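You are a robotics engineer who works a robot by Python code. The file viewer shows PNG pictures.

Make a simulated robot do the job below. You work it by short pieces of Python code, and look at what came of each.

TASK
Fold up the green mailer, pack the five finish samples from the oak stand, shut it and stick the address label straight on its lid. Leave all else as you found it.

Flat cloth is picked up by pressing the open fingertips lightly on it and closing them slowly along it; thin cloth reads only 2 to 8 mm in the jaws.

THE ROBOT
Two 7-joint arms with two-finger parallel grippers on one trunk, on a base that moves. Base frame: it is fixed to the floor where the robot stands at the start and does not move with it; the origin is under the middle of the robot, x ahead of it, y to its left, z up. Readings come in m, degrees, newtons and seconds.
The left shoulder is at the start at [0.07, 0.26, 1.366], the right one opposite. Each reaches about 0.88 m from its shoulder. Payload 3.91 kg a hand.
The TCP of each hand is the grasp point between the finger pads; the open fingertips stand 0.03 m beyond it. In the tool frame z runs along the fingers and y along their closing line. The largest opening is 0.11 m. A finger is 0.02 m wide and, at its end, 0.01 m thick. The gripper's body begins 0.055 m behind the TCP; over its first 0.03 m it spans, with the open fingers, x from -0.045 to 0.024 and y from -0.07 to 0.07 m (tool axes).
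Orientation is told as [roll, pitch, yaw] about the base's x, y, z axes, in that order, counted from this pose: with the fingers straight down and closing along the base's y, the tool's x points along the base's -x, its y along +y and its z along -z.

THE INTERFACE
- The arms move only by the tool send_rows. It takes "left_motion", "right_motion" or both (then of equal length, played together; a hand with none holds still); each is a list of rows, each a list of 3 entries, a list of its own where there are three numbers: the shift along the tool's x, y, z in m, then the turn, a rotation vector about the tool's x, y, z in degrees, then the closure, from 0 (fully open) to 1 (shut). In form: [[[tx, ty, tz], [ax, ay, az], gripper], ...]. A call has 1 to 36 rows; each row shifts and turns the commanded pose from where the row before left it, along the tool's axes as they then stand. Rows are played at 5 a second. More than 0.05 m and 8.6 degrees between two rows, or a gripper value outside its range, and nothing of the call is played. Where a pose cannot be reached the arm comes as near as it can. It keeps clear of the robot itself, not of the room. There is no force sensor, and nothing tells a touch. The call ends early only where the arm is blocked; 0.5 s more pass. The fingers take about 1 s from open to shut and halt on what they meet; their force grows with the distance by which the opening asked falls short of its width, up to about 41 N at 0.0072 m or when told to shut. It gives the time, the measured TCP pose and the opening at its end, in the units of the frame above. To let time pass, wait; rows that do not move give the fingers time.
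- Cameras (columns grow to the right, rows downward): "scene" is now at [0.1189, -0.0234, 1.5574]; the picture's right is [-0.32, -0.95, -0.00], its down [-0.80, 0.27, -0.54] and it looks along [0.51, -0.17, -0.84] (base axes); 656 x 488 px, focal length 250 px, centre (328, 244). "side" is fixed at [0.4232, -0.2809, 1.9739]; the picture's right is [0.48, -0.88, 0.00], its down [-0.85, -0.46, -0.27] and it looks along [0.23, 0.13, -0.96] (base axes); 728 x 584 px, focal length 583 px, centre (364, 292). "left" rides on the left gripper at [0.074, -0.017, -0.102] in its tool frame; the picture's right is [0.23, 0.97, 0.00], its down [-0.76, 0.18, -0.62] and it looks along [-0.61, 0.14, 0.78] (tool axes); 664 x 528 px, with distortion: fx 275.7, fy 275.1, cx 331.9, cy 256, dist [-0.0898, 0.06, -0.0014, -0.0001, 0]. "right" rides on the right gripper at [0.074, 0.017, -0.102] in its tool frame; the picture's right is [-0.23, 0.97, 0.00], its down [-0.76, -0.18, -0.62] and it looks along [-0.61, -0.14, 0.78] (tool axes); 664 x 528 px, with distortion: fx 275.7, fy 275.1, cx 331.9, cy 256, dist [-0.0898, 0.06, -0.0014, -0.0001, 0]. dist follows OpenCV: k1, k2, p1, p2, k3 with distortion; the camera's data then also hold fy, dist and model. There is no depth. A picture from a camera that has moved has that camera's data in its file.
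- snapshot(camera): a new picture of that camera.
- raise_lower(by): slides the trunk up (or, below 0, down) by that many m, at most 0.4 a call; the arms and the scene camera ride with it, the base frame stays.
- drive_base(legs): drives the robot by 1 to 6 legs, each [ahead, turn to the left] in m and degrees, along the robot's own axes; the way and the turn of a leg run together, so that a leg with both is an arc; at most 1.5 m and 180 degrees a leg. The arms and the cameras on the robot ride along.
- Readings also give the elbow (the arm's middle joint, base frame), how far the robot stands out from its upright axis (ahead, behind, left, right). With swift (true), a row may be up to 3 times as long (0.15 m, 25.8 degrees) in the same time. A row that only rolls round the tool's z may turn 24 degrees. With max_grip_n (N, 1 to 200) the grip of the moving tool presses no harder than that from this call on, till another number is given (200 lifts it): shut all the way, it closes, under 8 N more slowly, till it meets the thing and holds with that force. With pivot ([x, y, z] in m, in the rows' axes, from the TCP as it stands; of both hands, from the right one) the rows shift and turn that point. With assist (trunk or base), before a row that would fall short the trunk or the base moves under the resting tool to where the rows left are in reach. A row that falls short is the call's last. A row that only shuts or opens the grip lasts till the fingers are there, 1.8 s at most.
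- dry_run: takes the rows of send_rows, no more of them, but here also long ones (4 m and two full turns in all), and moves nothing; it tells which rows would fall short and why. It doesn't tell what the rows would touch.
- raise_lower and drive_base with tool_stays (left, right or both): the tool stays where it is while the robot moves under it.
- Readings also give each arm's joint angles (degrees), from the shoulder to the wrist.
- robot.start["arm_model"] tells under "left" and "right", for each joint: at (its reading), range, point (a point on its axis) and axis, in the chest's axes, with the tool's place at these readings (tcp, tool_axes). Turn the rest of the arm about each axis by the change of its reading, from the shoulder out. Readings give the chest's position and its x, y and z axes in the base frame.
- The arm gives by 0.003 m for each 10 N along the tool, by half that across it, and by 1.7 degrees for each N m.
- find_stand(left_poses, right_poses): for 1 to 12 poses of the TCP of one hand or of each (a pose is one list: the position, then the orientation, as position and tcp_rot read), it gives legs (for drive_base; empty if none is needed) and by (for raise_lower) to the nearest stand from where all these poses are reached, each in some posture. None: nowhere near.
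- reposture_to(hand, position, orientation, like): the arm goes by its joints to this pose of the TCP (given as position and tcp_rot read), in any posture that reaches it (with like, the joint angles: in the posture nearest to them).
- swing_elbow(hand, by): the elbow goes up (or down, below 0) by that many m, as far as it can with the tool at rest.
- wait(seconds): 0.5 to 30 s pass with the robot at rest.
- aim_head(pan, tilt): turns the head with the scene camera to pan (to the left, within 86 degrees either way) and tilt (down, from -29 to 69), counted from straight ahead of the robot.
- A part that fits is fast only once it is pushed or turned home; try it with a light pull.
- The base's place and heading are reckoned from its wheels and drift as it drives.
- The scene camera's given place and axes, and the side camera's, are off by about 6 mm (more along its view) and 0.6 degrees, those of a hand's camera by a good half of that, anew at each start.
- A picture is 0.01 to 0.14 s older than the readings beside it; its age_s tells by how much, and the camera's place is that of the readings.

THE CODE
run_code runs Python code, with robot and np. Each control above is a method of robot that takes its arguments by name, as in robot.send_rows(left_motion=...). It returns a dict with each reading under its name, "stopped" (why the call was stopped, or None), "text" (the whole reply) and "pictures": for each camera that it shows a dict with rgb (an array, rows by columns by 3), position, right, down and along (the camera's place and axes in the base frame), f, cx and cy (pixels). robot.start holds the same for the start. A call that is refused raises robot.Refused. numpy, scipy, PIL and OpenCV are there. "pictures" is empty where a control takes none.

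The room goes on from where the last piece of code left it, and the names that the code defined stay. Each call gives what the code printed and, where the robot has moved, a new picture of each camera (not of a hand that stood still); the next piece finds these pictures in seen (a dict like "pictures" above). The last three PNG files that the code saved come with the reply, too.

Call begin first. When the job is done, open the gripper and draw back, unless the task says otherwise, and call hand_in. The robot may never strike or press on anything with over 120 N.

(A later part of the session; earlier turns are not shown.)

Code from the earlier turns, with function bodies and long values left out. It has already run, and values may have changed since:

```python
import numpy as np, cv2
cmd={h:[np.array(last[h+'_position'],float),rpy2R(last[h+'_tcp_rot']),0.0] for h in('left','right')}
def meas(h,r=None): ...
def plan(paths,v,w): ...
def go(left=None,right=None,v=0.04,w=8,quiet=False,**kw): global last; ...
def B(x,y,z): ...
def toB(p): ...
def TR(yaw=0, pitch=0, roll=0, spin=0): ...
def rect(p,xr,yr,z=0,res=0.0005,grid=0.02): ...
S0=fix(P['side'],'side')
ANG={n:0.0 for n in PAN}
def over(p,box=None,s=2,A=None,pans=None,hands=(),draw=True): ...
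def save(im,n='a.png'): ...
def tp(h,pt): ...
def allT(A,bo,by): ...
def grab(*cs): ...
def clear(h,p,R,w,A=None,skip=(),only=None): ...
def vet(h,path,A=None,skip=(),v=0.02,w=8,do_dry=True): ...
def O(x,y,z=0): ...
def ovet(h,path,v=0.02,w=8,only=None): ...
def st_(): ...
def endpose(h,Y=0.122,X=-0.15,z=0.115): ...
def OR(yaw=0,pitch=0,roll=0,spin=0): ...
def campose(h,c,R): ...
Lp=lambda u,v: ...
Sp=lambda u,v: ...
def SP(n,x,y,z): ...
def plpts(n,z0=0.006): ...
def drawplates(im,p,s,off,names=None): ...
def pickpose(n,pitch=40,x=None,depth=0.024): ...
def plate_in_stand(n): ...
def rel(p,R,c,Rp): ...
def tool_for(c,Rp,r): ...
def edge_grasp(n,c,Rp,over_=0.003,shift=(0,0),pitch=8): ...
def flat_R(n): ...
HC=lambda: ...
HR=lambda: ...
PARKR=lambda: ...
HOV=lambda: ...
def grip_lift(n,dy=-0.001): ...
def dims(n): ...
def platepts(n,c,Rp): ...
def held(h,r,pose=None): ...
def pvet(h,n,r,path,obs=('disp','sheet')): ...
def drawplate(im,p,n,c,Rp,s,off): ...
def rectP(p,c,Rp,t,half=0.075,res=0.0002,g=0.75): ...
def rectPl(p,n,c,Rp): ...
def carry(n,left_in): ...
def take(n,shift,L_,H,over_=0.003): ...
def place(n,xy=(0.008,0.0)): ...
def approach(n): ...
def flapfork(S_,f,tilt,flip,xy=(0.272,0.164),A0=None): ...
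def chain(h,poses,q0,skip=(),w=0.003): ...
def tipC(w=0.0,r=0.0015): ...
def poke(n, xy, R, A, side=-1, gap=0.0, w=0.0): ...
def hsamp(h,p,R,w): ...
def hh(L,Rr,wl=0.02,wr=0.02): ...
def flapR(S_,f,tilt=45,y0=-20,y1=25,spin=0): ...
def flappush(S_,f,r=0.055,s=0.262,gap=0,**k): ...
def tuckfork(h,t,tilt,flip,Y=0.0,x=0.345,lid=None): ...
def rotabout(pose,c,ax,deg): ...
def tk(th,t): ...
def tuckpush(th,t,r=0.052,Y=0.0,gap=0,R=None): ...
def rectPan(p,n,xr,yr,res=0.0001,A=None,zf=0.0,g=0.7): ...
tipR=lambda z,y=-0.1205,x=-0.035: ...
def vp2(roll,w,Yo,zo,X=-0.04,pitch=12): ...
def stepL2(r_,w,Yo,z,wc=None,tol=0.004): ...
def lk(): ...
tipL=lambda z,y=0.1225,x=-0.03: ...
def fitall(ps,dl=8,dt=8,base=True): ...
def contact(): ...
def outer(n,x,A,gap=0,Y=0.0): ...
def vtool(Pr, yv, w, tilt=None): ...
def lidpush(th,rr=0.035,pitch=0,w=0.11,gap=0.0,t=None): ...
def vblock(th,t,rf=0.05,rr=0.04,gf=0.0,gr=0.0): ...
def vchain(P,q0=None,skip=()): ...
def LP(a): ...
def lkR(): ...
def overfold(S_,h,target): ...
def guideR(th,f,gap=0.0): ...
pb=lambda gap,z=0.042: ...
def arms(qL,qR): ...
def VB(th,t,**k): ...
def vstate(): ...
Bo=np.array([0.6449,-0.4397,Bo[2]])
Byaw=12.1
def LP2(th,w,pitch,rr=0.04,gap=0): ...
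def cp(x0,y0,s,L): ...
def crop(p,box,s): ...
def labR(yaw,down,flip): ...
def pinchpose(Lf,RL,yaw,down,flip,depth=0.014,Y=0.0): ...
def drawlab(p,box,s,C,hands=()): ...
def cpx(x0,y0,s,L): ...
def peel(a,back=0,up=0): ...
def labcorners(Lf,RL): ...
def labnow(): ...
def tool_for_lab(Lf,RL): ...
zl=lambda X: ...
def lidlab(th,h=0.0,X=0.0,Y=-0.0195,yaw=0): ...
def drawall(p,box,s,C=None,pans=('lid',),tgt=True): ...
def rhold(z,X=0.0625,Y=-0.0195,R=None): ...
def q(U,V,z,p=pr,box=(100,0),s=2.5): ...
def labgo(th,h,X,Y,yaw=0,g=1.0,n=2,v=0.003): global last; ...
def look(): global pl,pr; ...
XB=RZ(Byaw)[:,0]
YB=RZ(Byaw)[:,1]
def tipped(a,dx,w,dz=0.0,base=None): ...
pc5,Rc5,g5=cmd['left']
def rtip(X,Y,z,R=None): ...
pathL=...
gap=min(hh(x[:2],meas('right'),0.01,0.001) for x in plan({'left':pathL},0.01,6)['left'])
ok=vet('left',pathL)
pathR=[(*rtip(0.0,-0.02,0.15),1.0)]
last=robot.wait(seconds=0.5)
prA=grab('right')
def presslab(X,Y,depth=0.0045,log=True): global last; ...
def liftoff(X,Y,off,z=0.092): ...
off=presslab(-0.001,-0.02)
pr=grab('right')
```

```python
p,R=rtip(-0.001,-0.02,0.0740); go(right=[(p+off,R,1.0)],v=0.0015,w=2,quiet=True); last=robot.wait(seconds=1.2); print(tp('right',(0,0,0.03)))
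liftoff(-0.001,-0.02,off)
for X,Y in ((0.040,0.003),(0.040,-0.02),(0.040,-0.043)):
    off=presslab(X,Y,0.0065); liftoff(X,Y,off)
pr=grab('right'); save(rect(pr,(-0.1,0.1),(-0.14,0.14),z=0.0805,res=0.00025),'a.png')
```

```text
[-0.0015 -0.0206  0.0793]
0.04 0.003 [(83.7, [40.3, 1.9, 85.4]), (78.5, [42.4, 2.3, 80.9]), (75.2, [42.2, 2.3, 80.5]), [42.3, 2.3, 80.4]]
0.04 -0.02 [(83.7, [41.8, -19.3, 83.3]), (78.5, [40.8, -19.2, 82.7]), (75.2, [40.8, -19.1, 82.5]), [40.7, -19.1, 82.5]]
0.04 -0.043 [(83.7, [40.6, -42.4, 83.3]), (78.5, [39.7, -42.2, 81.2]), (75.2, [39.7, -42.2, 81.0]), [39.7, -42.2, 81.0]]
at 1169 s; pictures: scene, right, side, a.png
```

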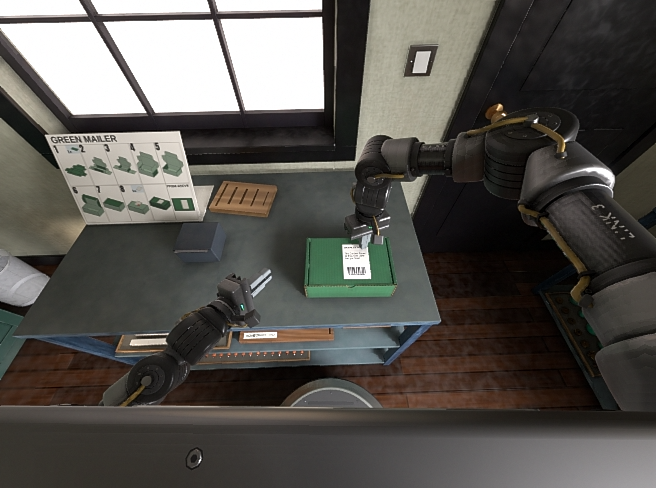

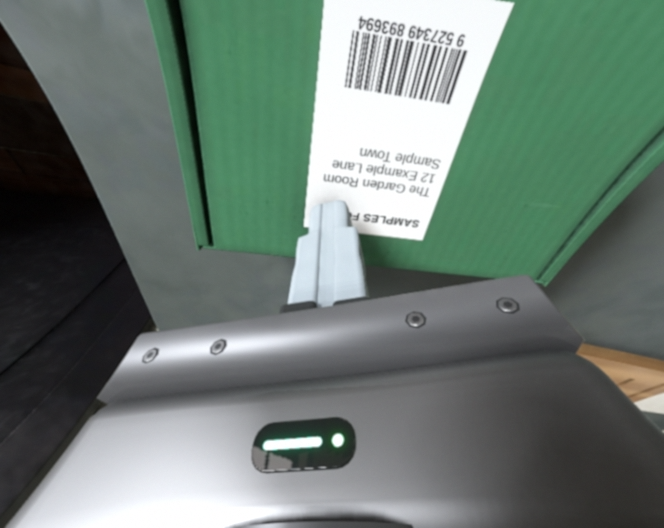

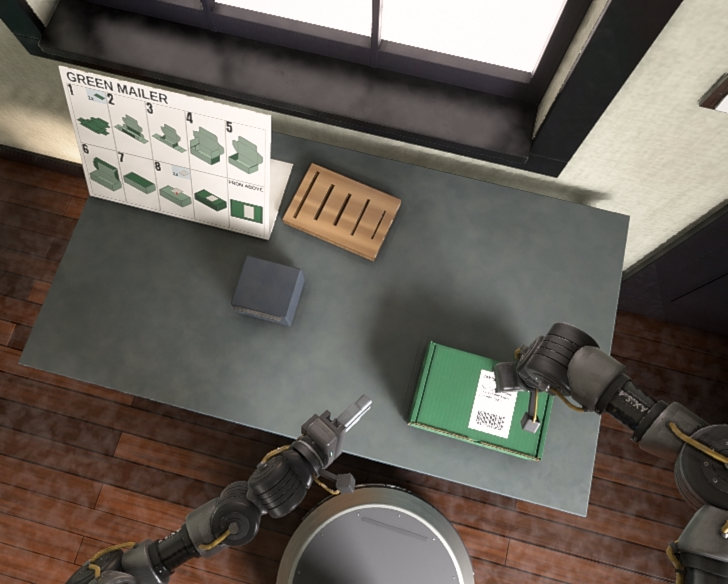

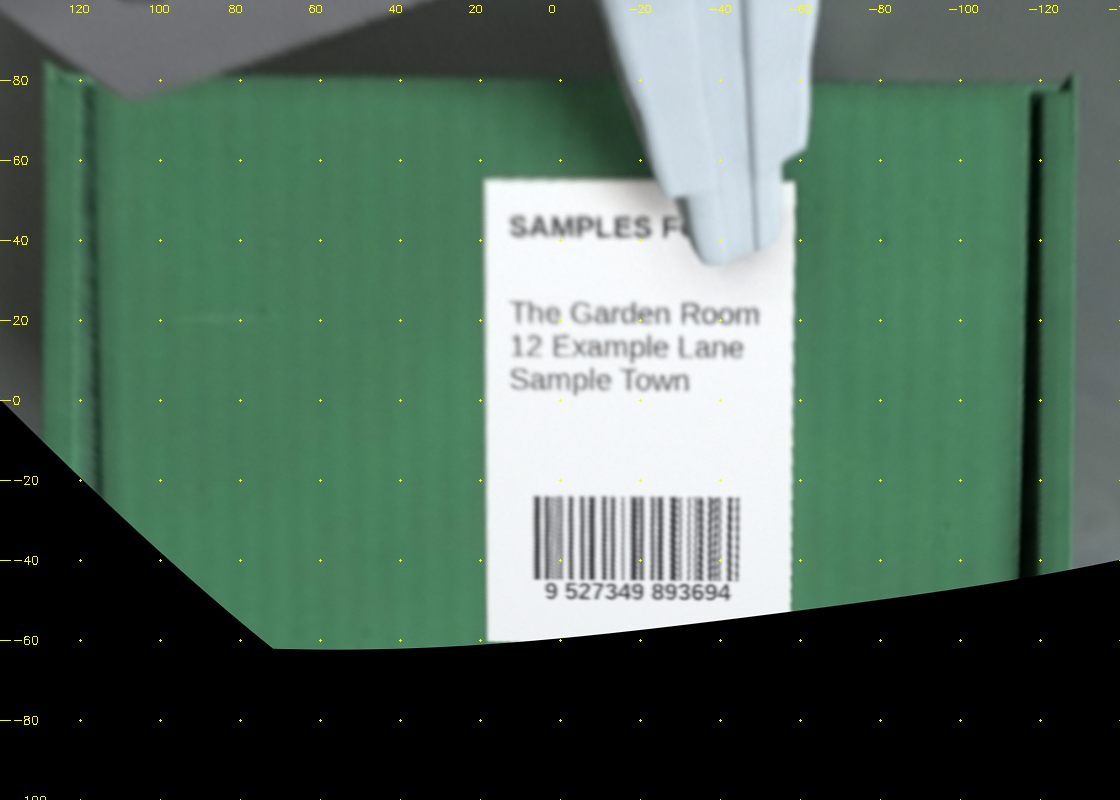

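```python
for X,Y in ((-0.001,-0.043),(-0.001,0.003),(-0.043,0.003),(-0.043,-0.02),(-0.043,-0.043)):
    off=presslab(X,Y,0.0065); liftoff(X,Y,off)
go(right=[(*rtip(-0.01,-0.02,0.15),1.0)],v=0.015,w=4); last=robot.wait(seconds=0.6)
prB=grab('right'); save(rect(prB,(-0.1,0.1),(-0.14,0.14),z=0.0805,res=0.00025),'a.png')
```

```text
-0.001 -0.043 [(83.0, [-1.0, -41.9, 82.6]), (77.7, [-0.9, -40.4, 80.0]), (74.5, [-0.9, -40.4, 79.8]), [-0.9, -40.4, 79.8]]
-0.001 0.003 [(83.0, [-1.2, 3.3, 81.3]), (77.7, [-1.5, 1.9, 79.7]), (74.5, [-1.5, 1.9, 79.5]), [-1.4, 2.0, 79.4]]
-0.043 0.003 [(82.2, [-42.4, 3.8, 81.8]), (77.0, [-42.1, 3.6, 78.4]), (73.7, [-42.1, 3.7, 78.2]), [-42.1, 3.7, 78.1]]
-0.043 -0.02 [(82.2, [-42.3, -21.2, 81.9]), (77.0, [-42.3, -20.7, 79.0]), (73.7, [-42.3, -20.7, 78.7]), [-42.3, -20.6, 78.7]]
-0.043 -0.043 [(82.2, [-41.3, -44.2, 80.9]), (77.0, [-43.5, -43.7, 79.1]), (73.7, [-43.4, -43.6, 78.7]), [-43.4, -43.6, 78.7]]
right p [ 0.6399 -0.4627  0.9424] rpy [ 0.3  0.8 32.3] w 0.0 err mm [-1.5 -0.7  2.1] deg 0.2 q [93.9, 9.0, -108.2, 94.6, -72.3, 3.3, 153.7]
at 1211 s; pictures: scene, right, side, a.png
```

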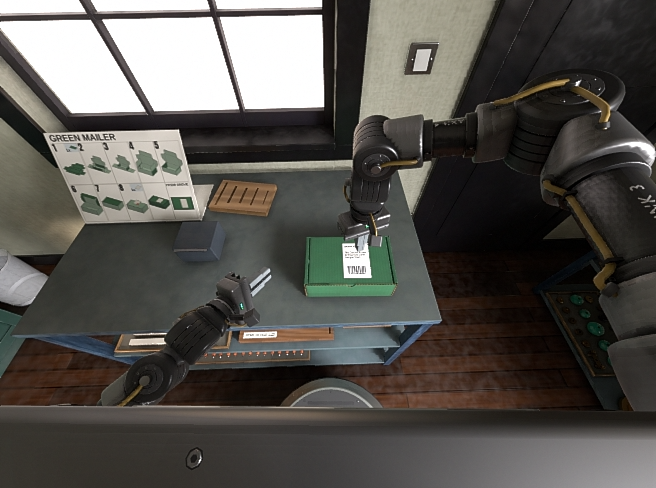

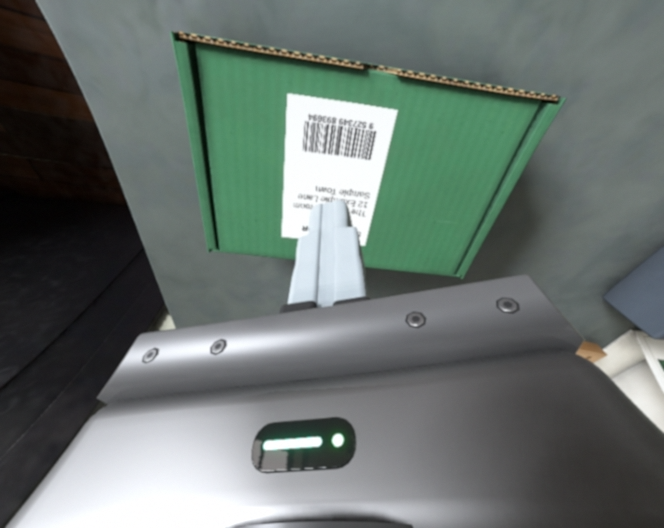

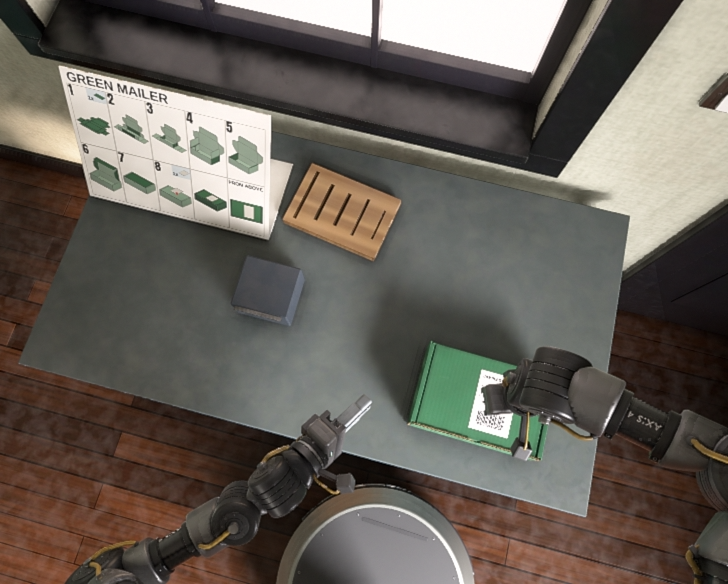

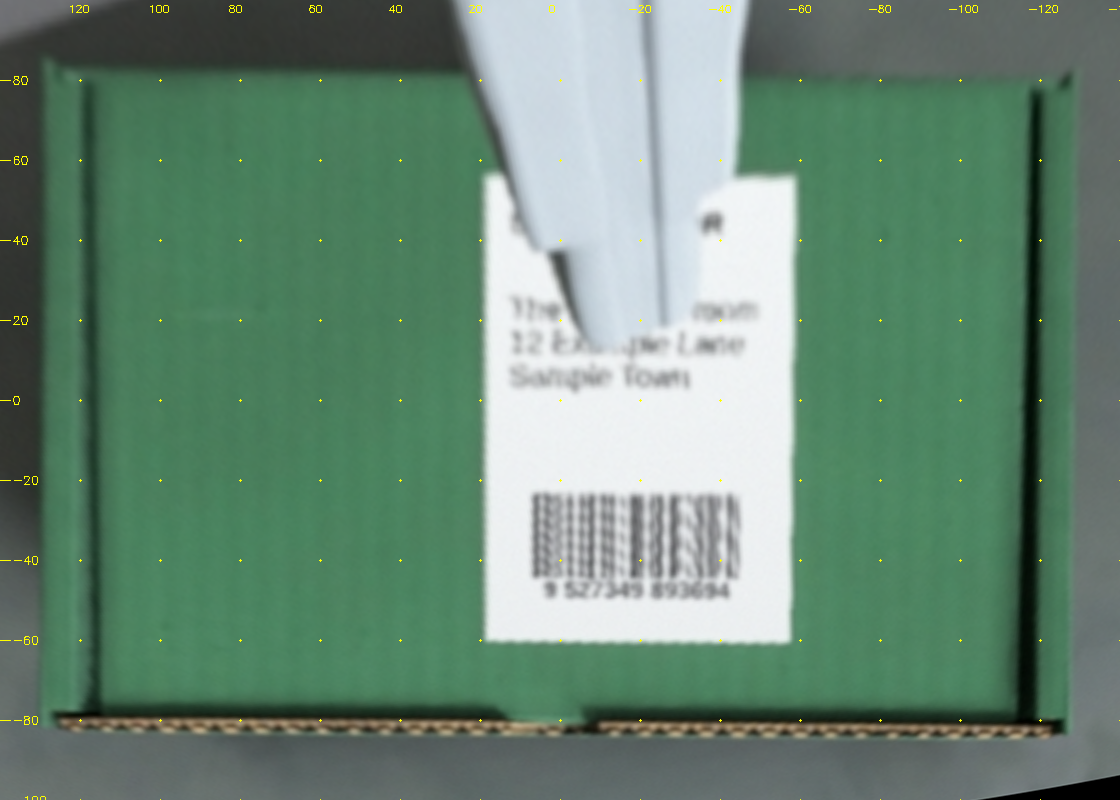

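```python
RLh=Rc5
def lhold(gap):
    return poke('lid',LIDXY,RLh,ANG,side=-1,gap=gap,w=0.0)
# flat coordinates on the lid of box point (-0.052,0.075)
Rp_,t_=allT(ANG,Bo,Byaw)['lid']; LIDXY=(Rp_.T@(B(-0.050,0.075,0.078)-t_))[:2]; print(LIDXY, Rp_[:,2])
p_,R_=lhold(0.0); print(toB(p_+R_[:,2]*0.03), clear('left',p_,R_,0.0)[:4])
for X in(0.01,-0.01): print(hh((p_,R_),rtip(X,-0.02,0.08),0.001,0.001))
pathL=[(lhold(0.03)[0]-XB*0.01,RLh,1.0),(*lhold(0.008),1.0)]
print(min(hh(x[:2],meas('right'),0.01,0.001) for x in plan({'left':pathL},0.01,6)['left']))
print(vet('left',pathL))
```

```text
[0.2908 0.075 ] [ 0.0171  0.0037 -0.9998]
[-0.0491  0.0701  0.0886] [(0.7, 'lid', 'tip+'), (4.1, 'F', 'fing+'), (4.1, 'lid', 'fing+'), (4.8, 'tuck', 'fing+')]
74
68
86
left n 10 ik 0.0 [ -7.  11. -43. 117.  17. -33. 100.] clear (8.2, 'lid', 'tip+', 9) arm (52, 'table', 'elb', 7)
every row is in reach
True
at 1211 s; pictures: scene, side
```

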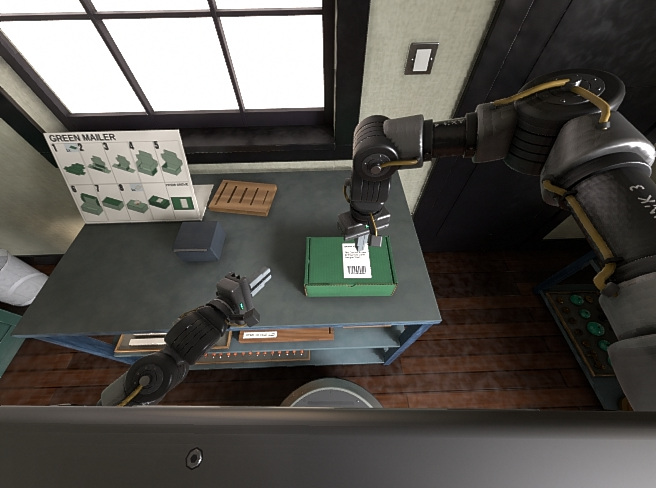

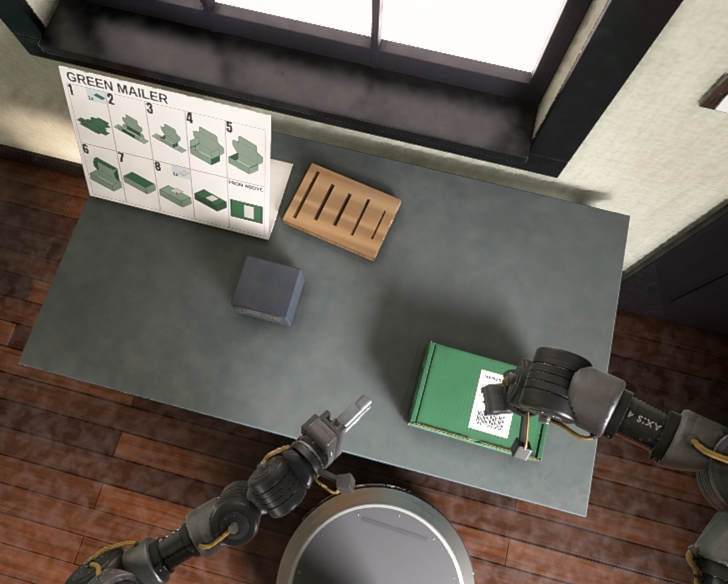

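```python
go(left=pathL,v=0.015,w=4); last=robot.wait(seconds=0.5)
offL=np.clip(cmd['left'][0]-meas('left')[0],-0.003,0.003)
for gp in(0.001,-0.002,-0.0045):
    p_,R_=lhold(gp); go(left=[(p_+offL,R_,1.0)],v=0.0015,w=2,quiet=True); print(gp,np.round((meas('left')[0]-p_)*1000,1))
go(right=[(*rtip(0.002,-0.024,0.088),1.0)],v=0.012,w=4,quiet=True); last=robot.wait(seconds=0.5)
offR=np.clip(cmd['right'][0]-meas('right')[0],-0.004,0.004)
p,R=rtip(0.002,-0.024,0.0785); go(right=[(p+offR,R,1.0)],v=0.0015,w=2,quiet=True); last=robot.wait(seconds=0.5)
print(offR,tp('right',(0,0,0.03)))
prC=grab('right'); save(rect(prC,(-0.1,0.1),(-0.14,0.14),z=0.0805,res=0.00025),'a.png')
```

```text
left p [ 0.5565 -0.3753  0.8675] rpy [-70.3  10.3  75.7] w 0.0002 err mm [-0.1 -1.6  0.7] deg 0.2 q [-8.8, 9.7, -40.2, 116.1, 13.6, -32.4, 99.4]
0.001 [ 1.2  1.  -1. ]
-0.002 [0.9 2.  0.6]
-0.0045 [1.7 1.9 2.5]
[ 0.0021  0.004  -0.0028] [ 0.0023 -0.0237  0.079 ]
at 1222 s; pictures: scene, right, left, side, a.png
```

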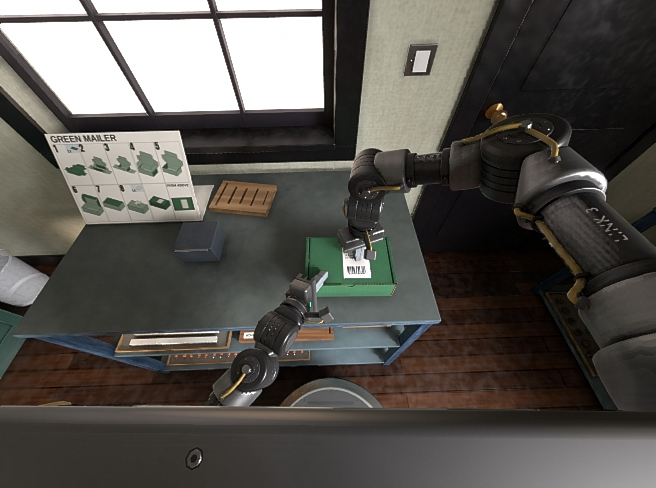

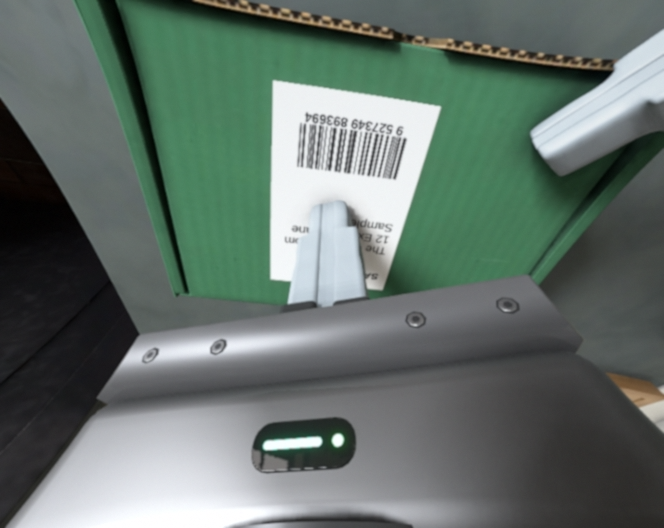

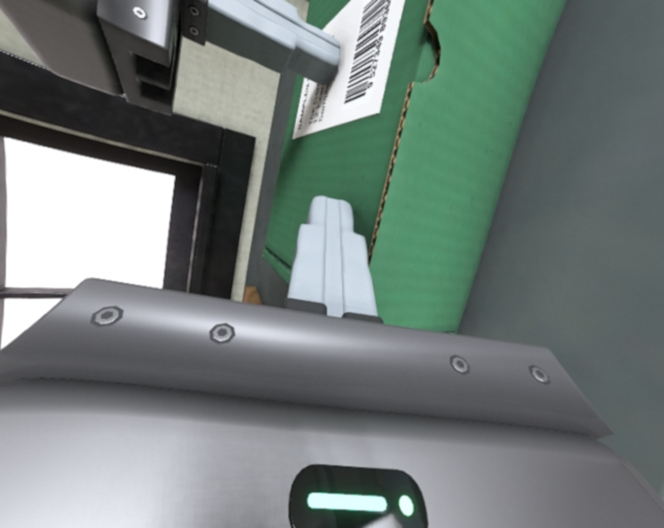

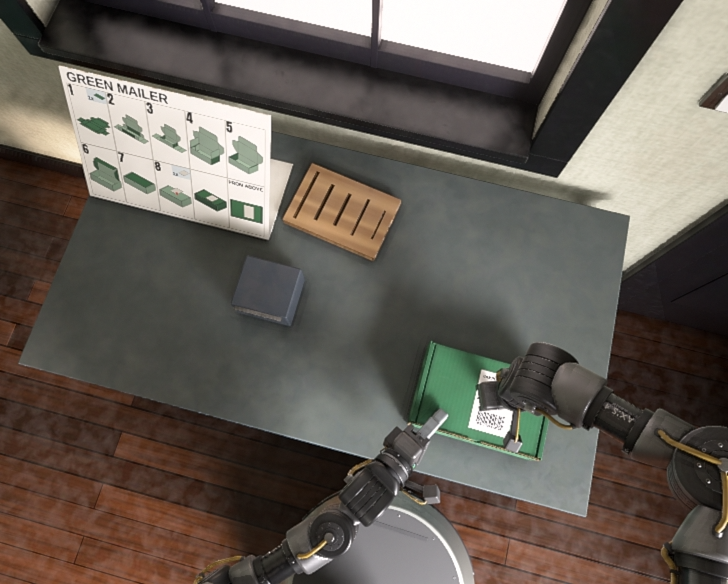

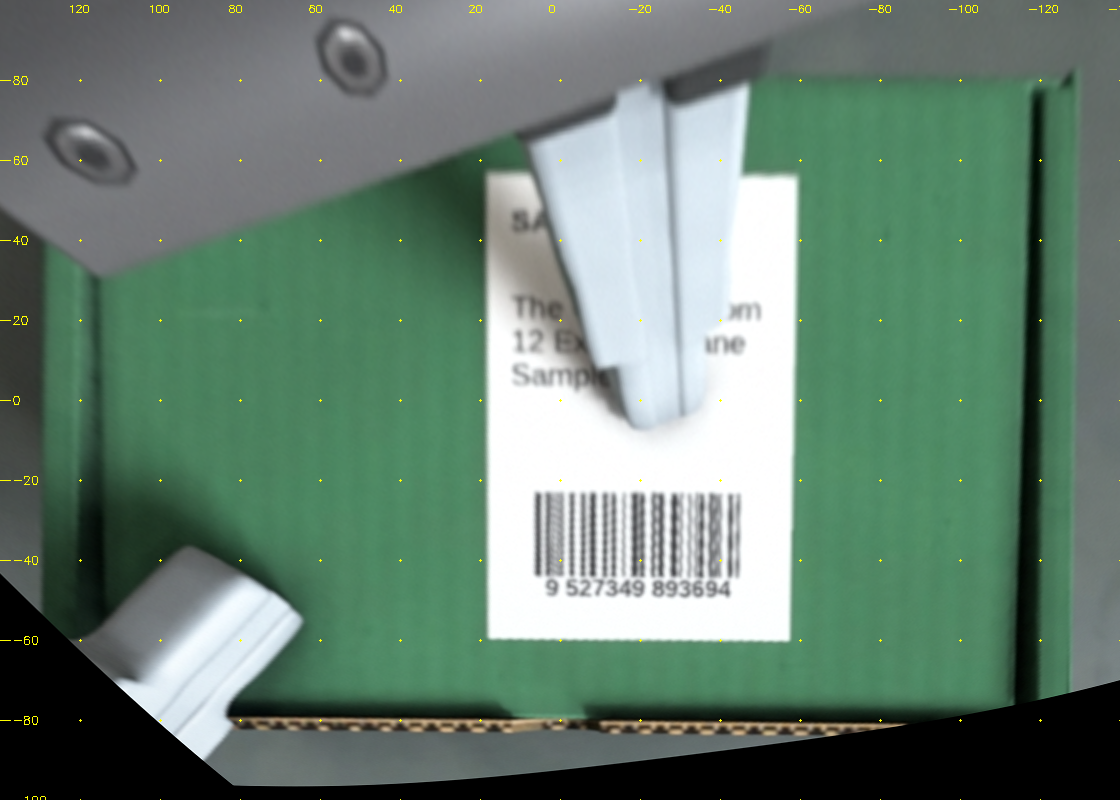

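```python
plA=grab('left'); t0_=tp('right',(0,0,0.03))
p,R=rtip(0.002-0.003,-0.024+0.0063,0.0782); go(right=[(p+offR,R,1.0)],v=0.0015,w=2,quiet=True); last=robot.wait(seconds=0.5)
print(t0_,tp('right',(0,0,0.03)), cmd['right'][0]-meas('right')[0])
plB,prD=grab('left','right')
a_=over(plA,(270,0,460,170),3,draw=False); b_=over(plB,(270,0,460,170),3,draw=False)
df=np.clip(128+2*(b_.astype(int)-a_.astype(int)),0,255).astype(np.uint8)
save(np.hstack([a_,b_,df]),'a.png'); save(rect(prD,(-0.1,0.1),(-0.14,0.14),z=0.0805,res=0.00025),'b.png')
```

```text
[ 0.0023 -0.0237  0.079 ] [ 0.0006 -0.0186  0.08  ] [ 0.0005  0.0045 -0.0046]
at 1224 s; pictures: scene, right, side, a.png, b.png
```

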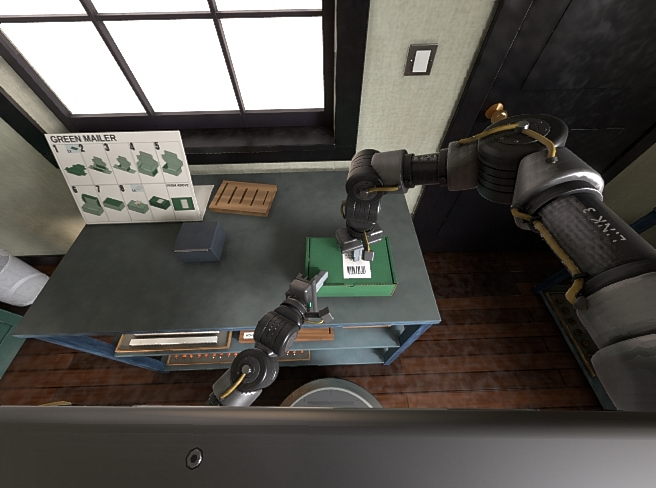

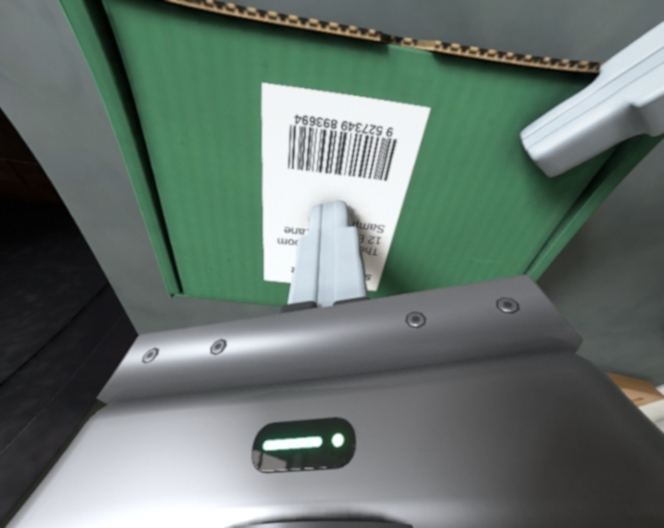

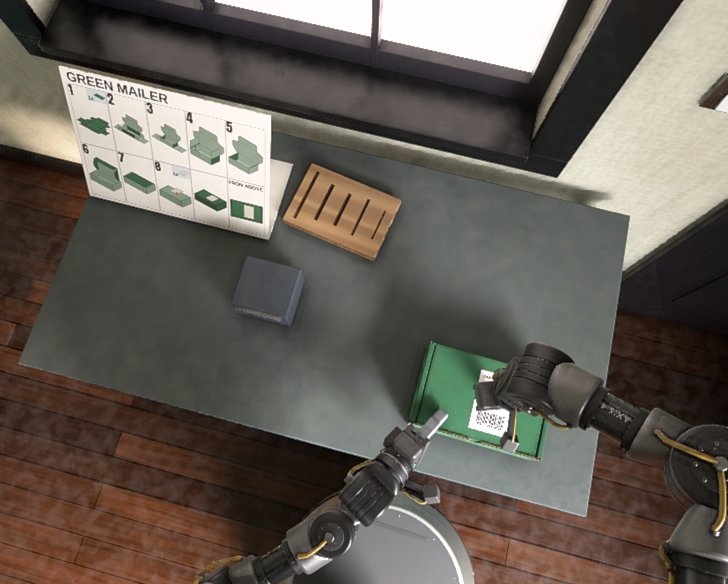

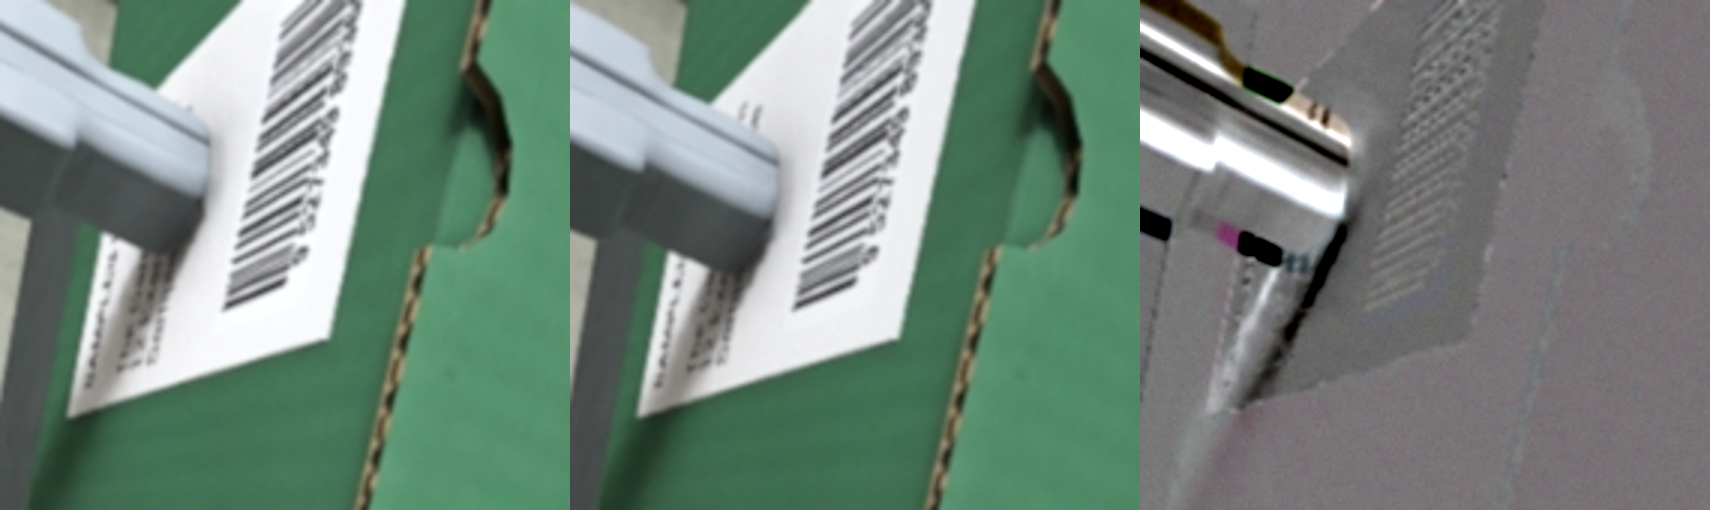

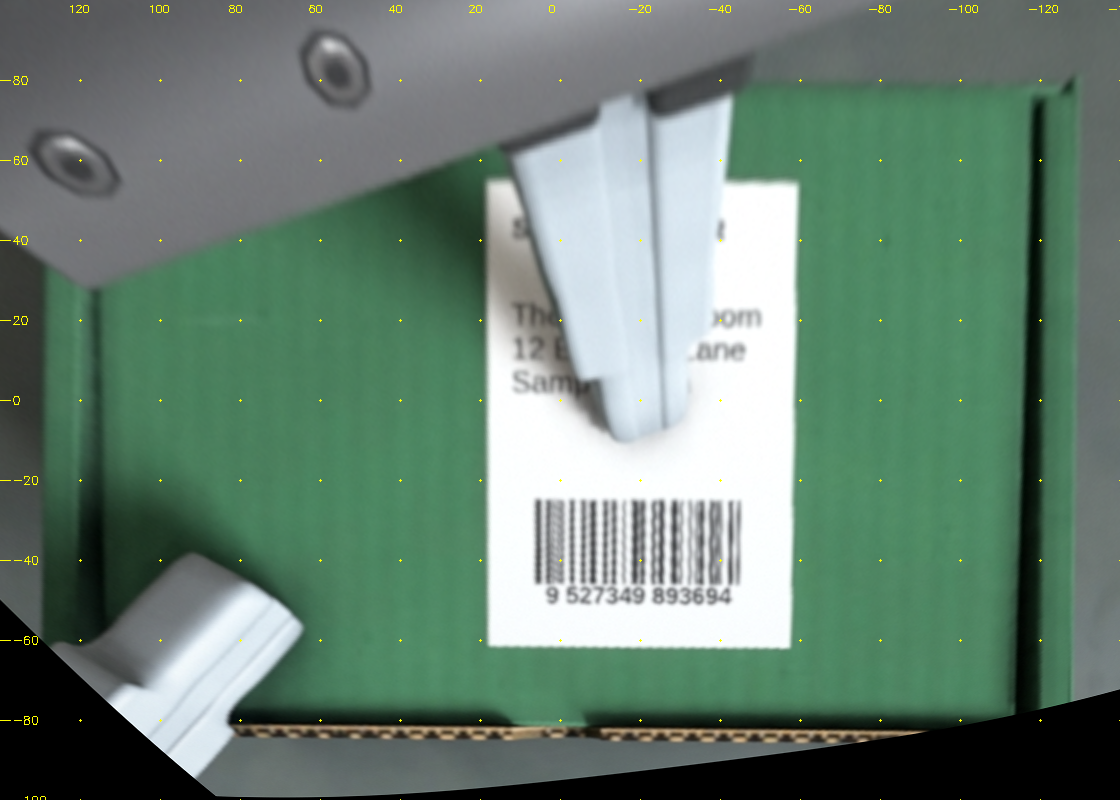

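```python
p,R,_=cmd['right']; go(right=[(p+np.array([0,0,0.02]),R,1.0)],v=0.004,w=2,quiet=True)
p,R,_=cmd['left']; go(left=[(p+np.array([0,0,0.025]),R,1.0)],v=0.004,w=2,quiet=True)
pk=PARKR()
pathR=[(*rtip(0.0,-0.05,0.18),1.0),(pk[0],pk[1],0.0)]
print(min(hh(meas('left'),x[:2],0.001,0.11) for x in plan({'right':pathR},0.02,6)['right']))
if vet('right',pathR): go(right=pathR,v=0.025,w=5)
pathL=[(pc5+YB*0.24+np.array([0,0,0.04]),Rc5,1.0),(O(-0.11,0.36,0.20),Rc5,0.0)]
ovet('left',pathL,only=['disp','block','sheet'])
print(vet('left',pathL))
```

```text
34
right n 23 ik 0.0 [ 99.  85. -93. 116. -64.  26. 123.] clear (32.7, 'lid', 'tip+', 0) arm (189, 'lid', 'j6', 0)
every row is in reach
right p [ 0.6237 -0.814   1.0813] rpy [ 35.  -14.8  12.3] w 0.1098 err mm [-0.9 -0.5  1. ] deg 0.2 q [107.3, 85.3, -101.7, 116.0, -63.4, 26.9, 122.6]
obstacles (103.1, 'disp', 'tip+', 17)
left n 18 ik 0.0 [-23.  74. -23. 129.  15. -12. 153.] clear (23.2, 'lid', 'tip+', 0) arm (58, 'table', 'elb', 0)
every row is in reach
True
at 1231 s; pictures: scene, right, left, side
```

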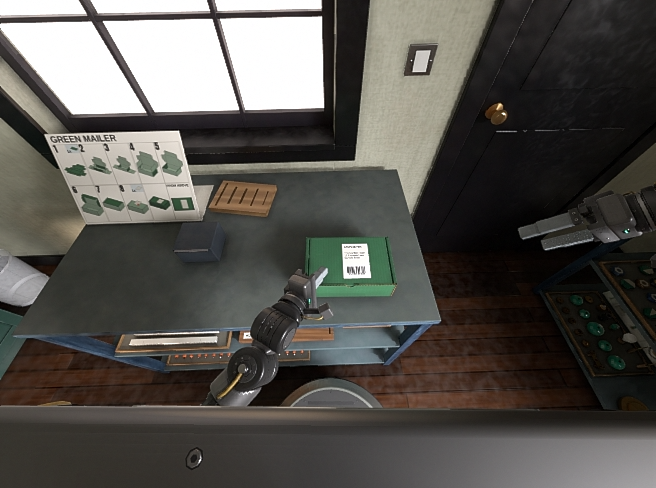

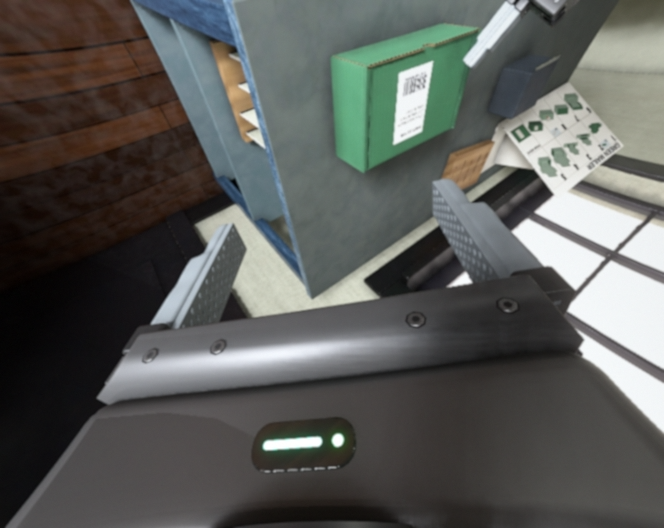

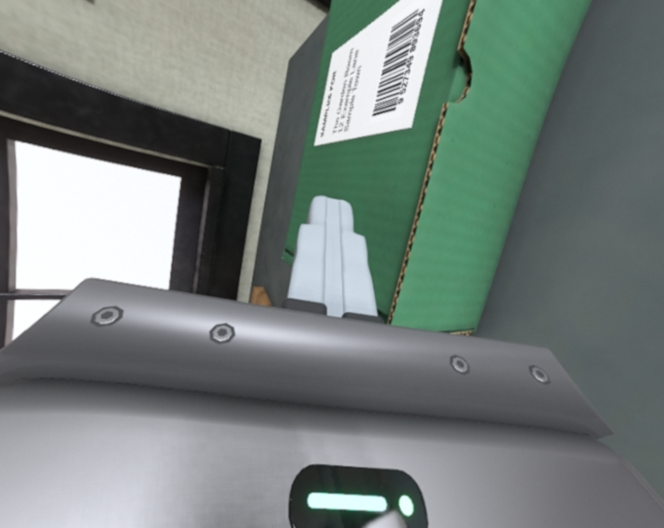

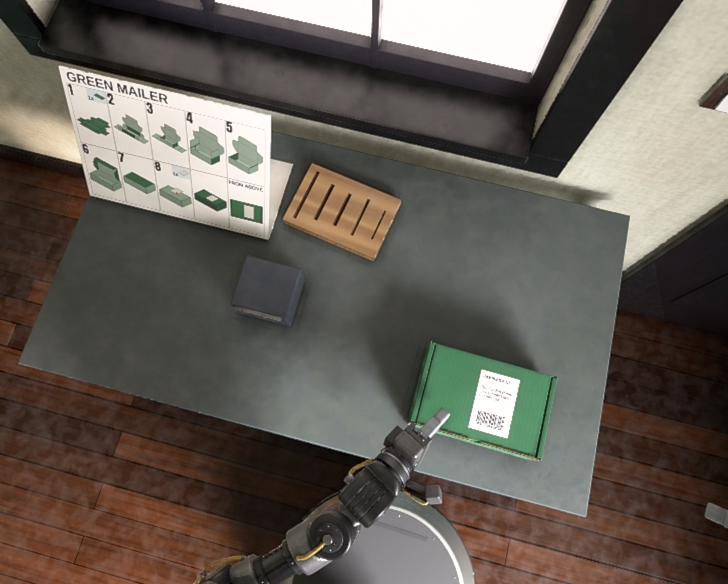

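```python
go(left=pathL,v=0.02,w=5)
last=robot.wait(seconds=5)
psd,psc,pr=grab('side','scene','right')
print(type(S0), list(S0.keys()) if isinstance(S0,dict) else '')
s0=S0['side']['rgb'] if 'side' in S0 else S0['rgb']
save(np.hstack([s0,psd['rgb']]),'a.png')
df=np.clip(128+(psd['rgb'].astype(int)-s0.astype(int)),0,255).astype(np.uint8); save(cv2.resize(df,None,fx=1.6,fy=1.6),'b.png')
save(np.hstack([rect(psd,(-0.1,0.1),(-0.14,0.14),z=0.0805,res=0.0004),cv2.resize(over(pr,(310,0,510,190),3,draw=False),(526,500))]),'c.png')
```

```text
left p [ 0.4868 -0.0606  0.9615] rpy [-70.5  10.5  75.4] w 0.1097 err mm [0.6 0.6 1.2] deg 0.5 q [-27.1, 71.1, -14.4, 128.9, 9.0, -11.1, 153.3]
<class 'dict'> ['position', 'right', 'down', 'along', 'f', 'cx', 'cy', 'age_s', 'rgb', 'cam']
at 1240 s; pictures: scene, left, side, a.png, b.png, c.png
```

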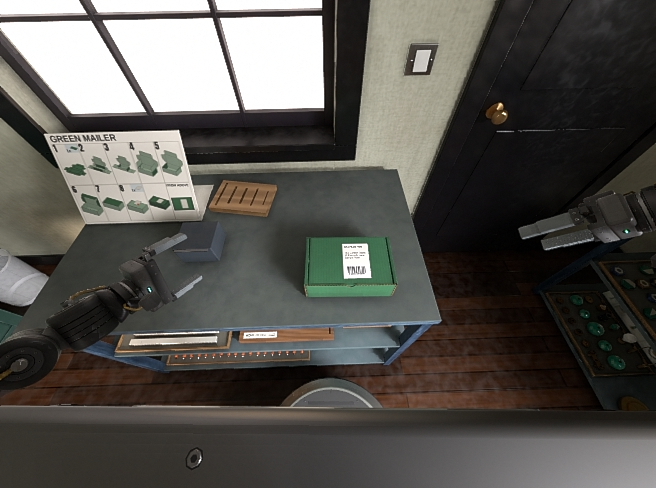

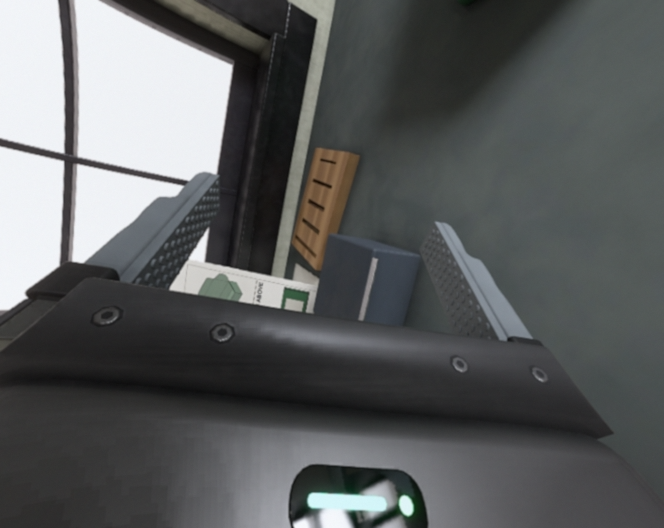

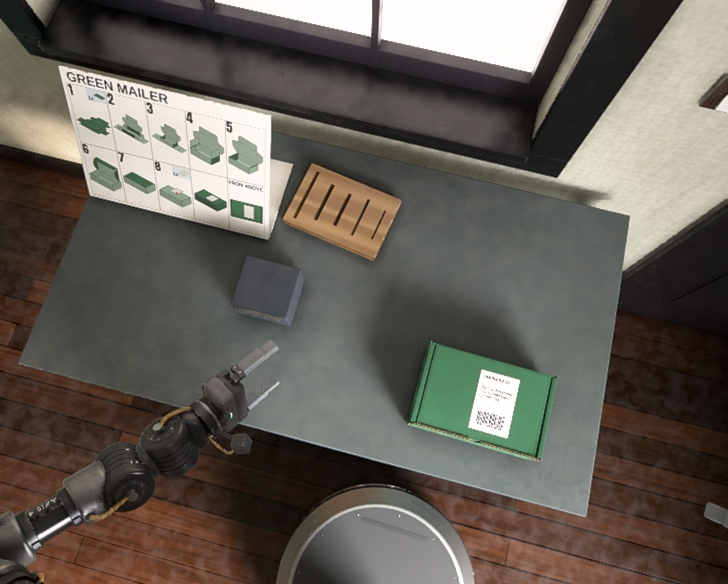

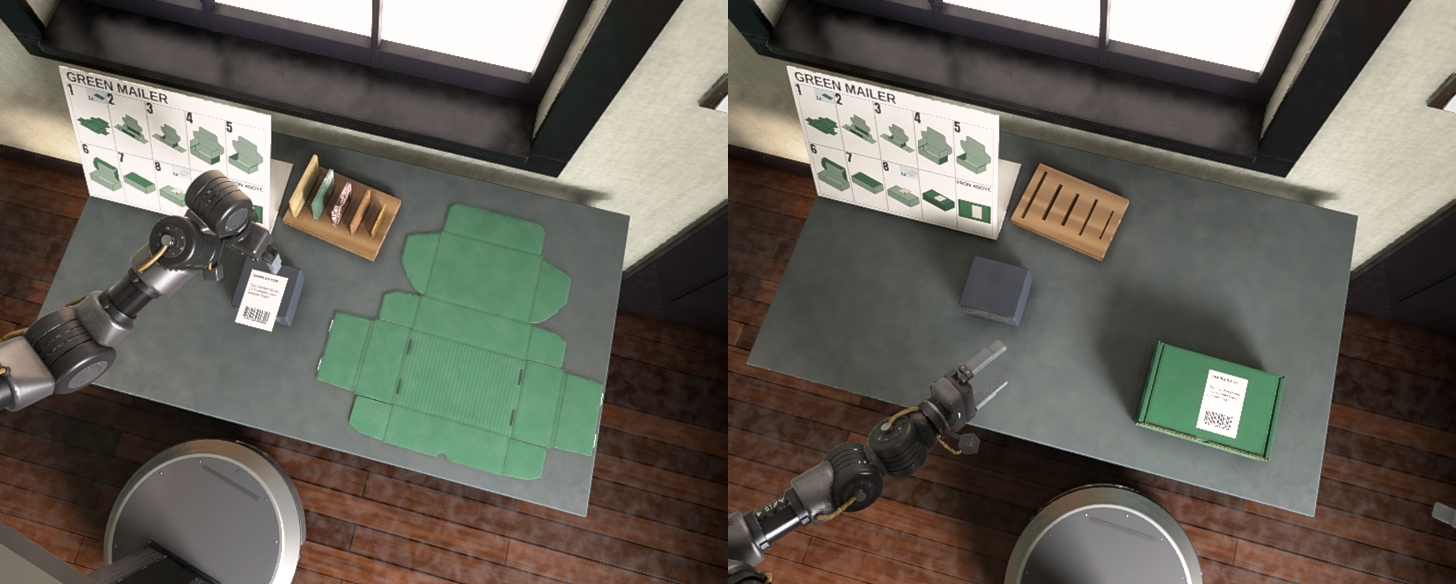

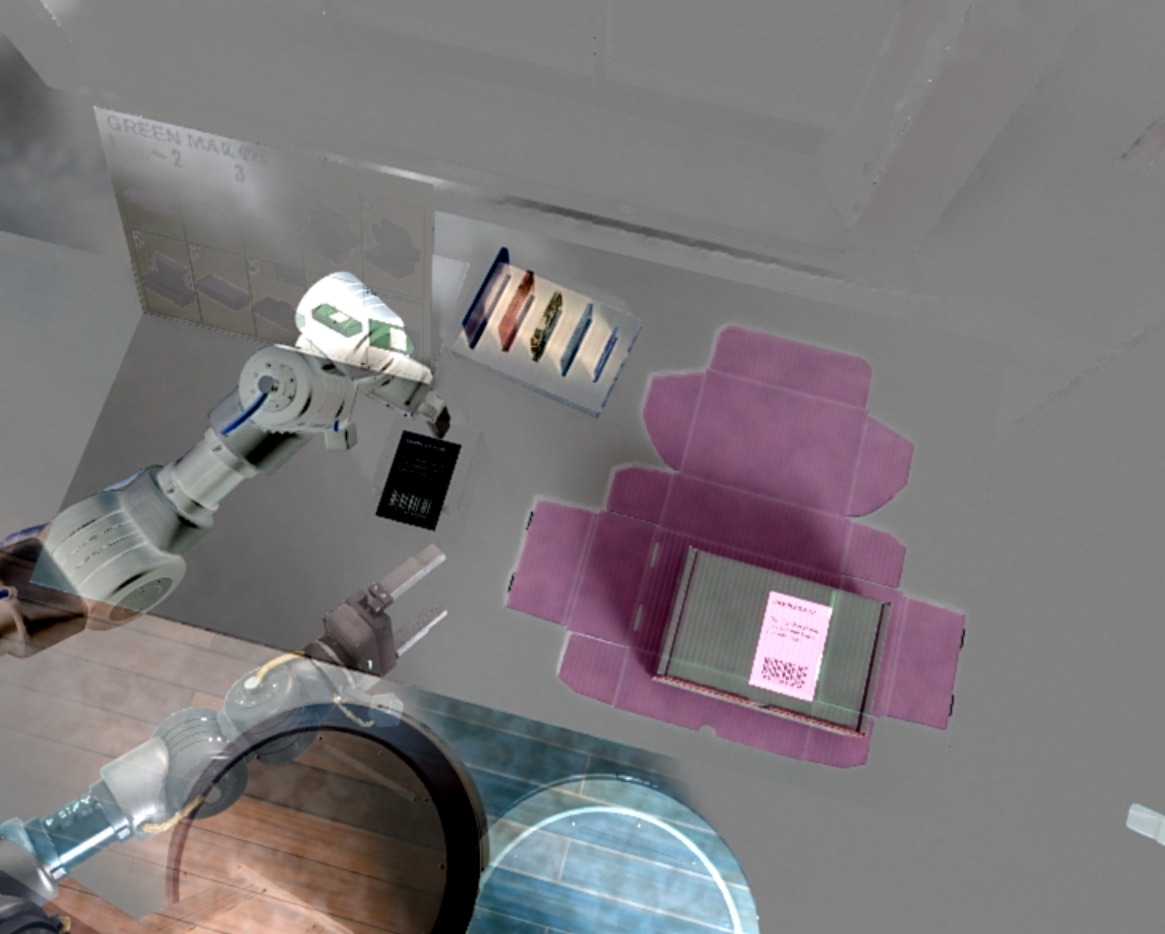

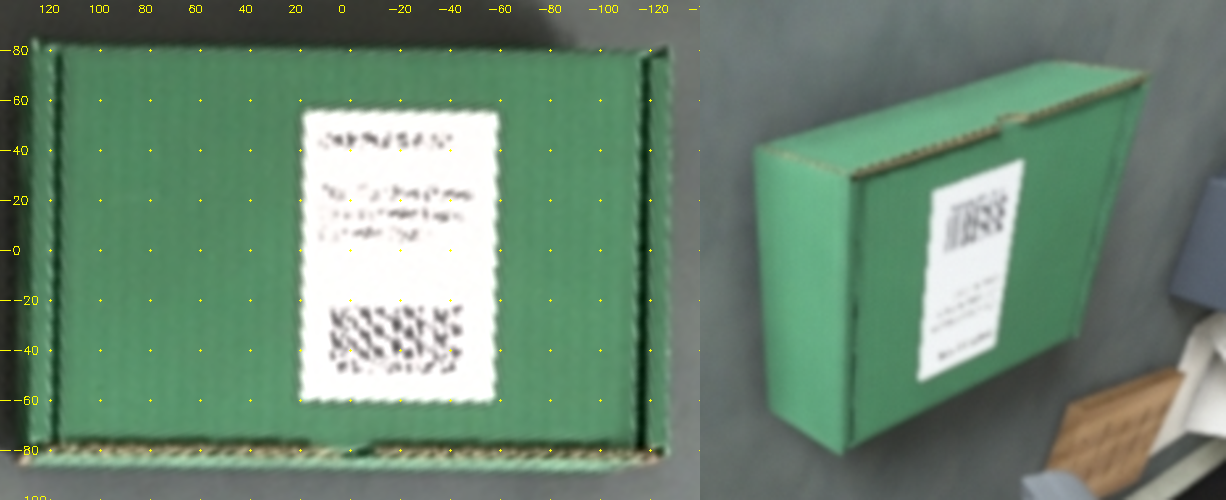

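Request:
hand_in()

```text
Handed in.
```

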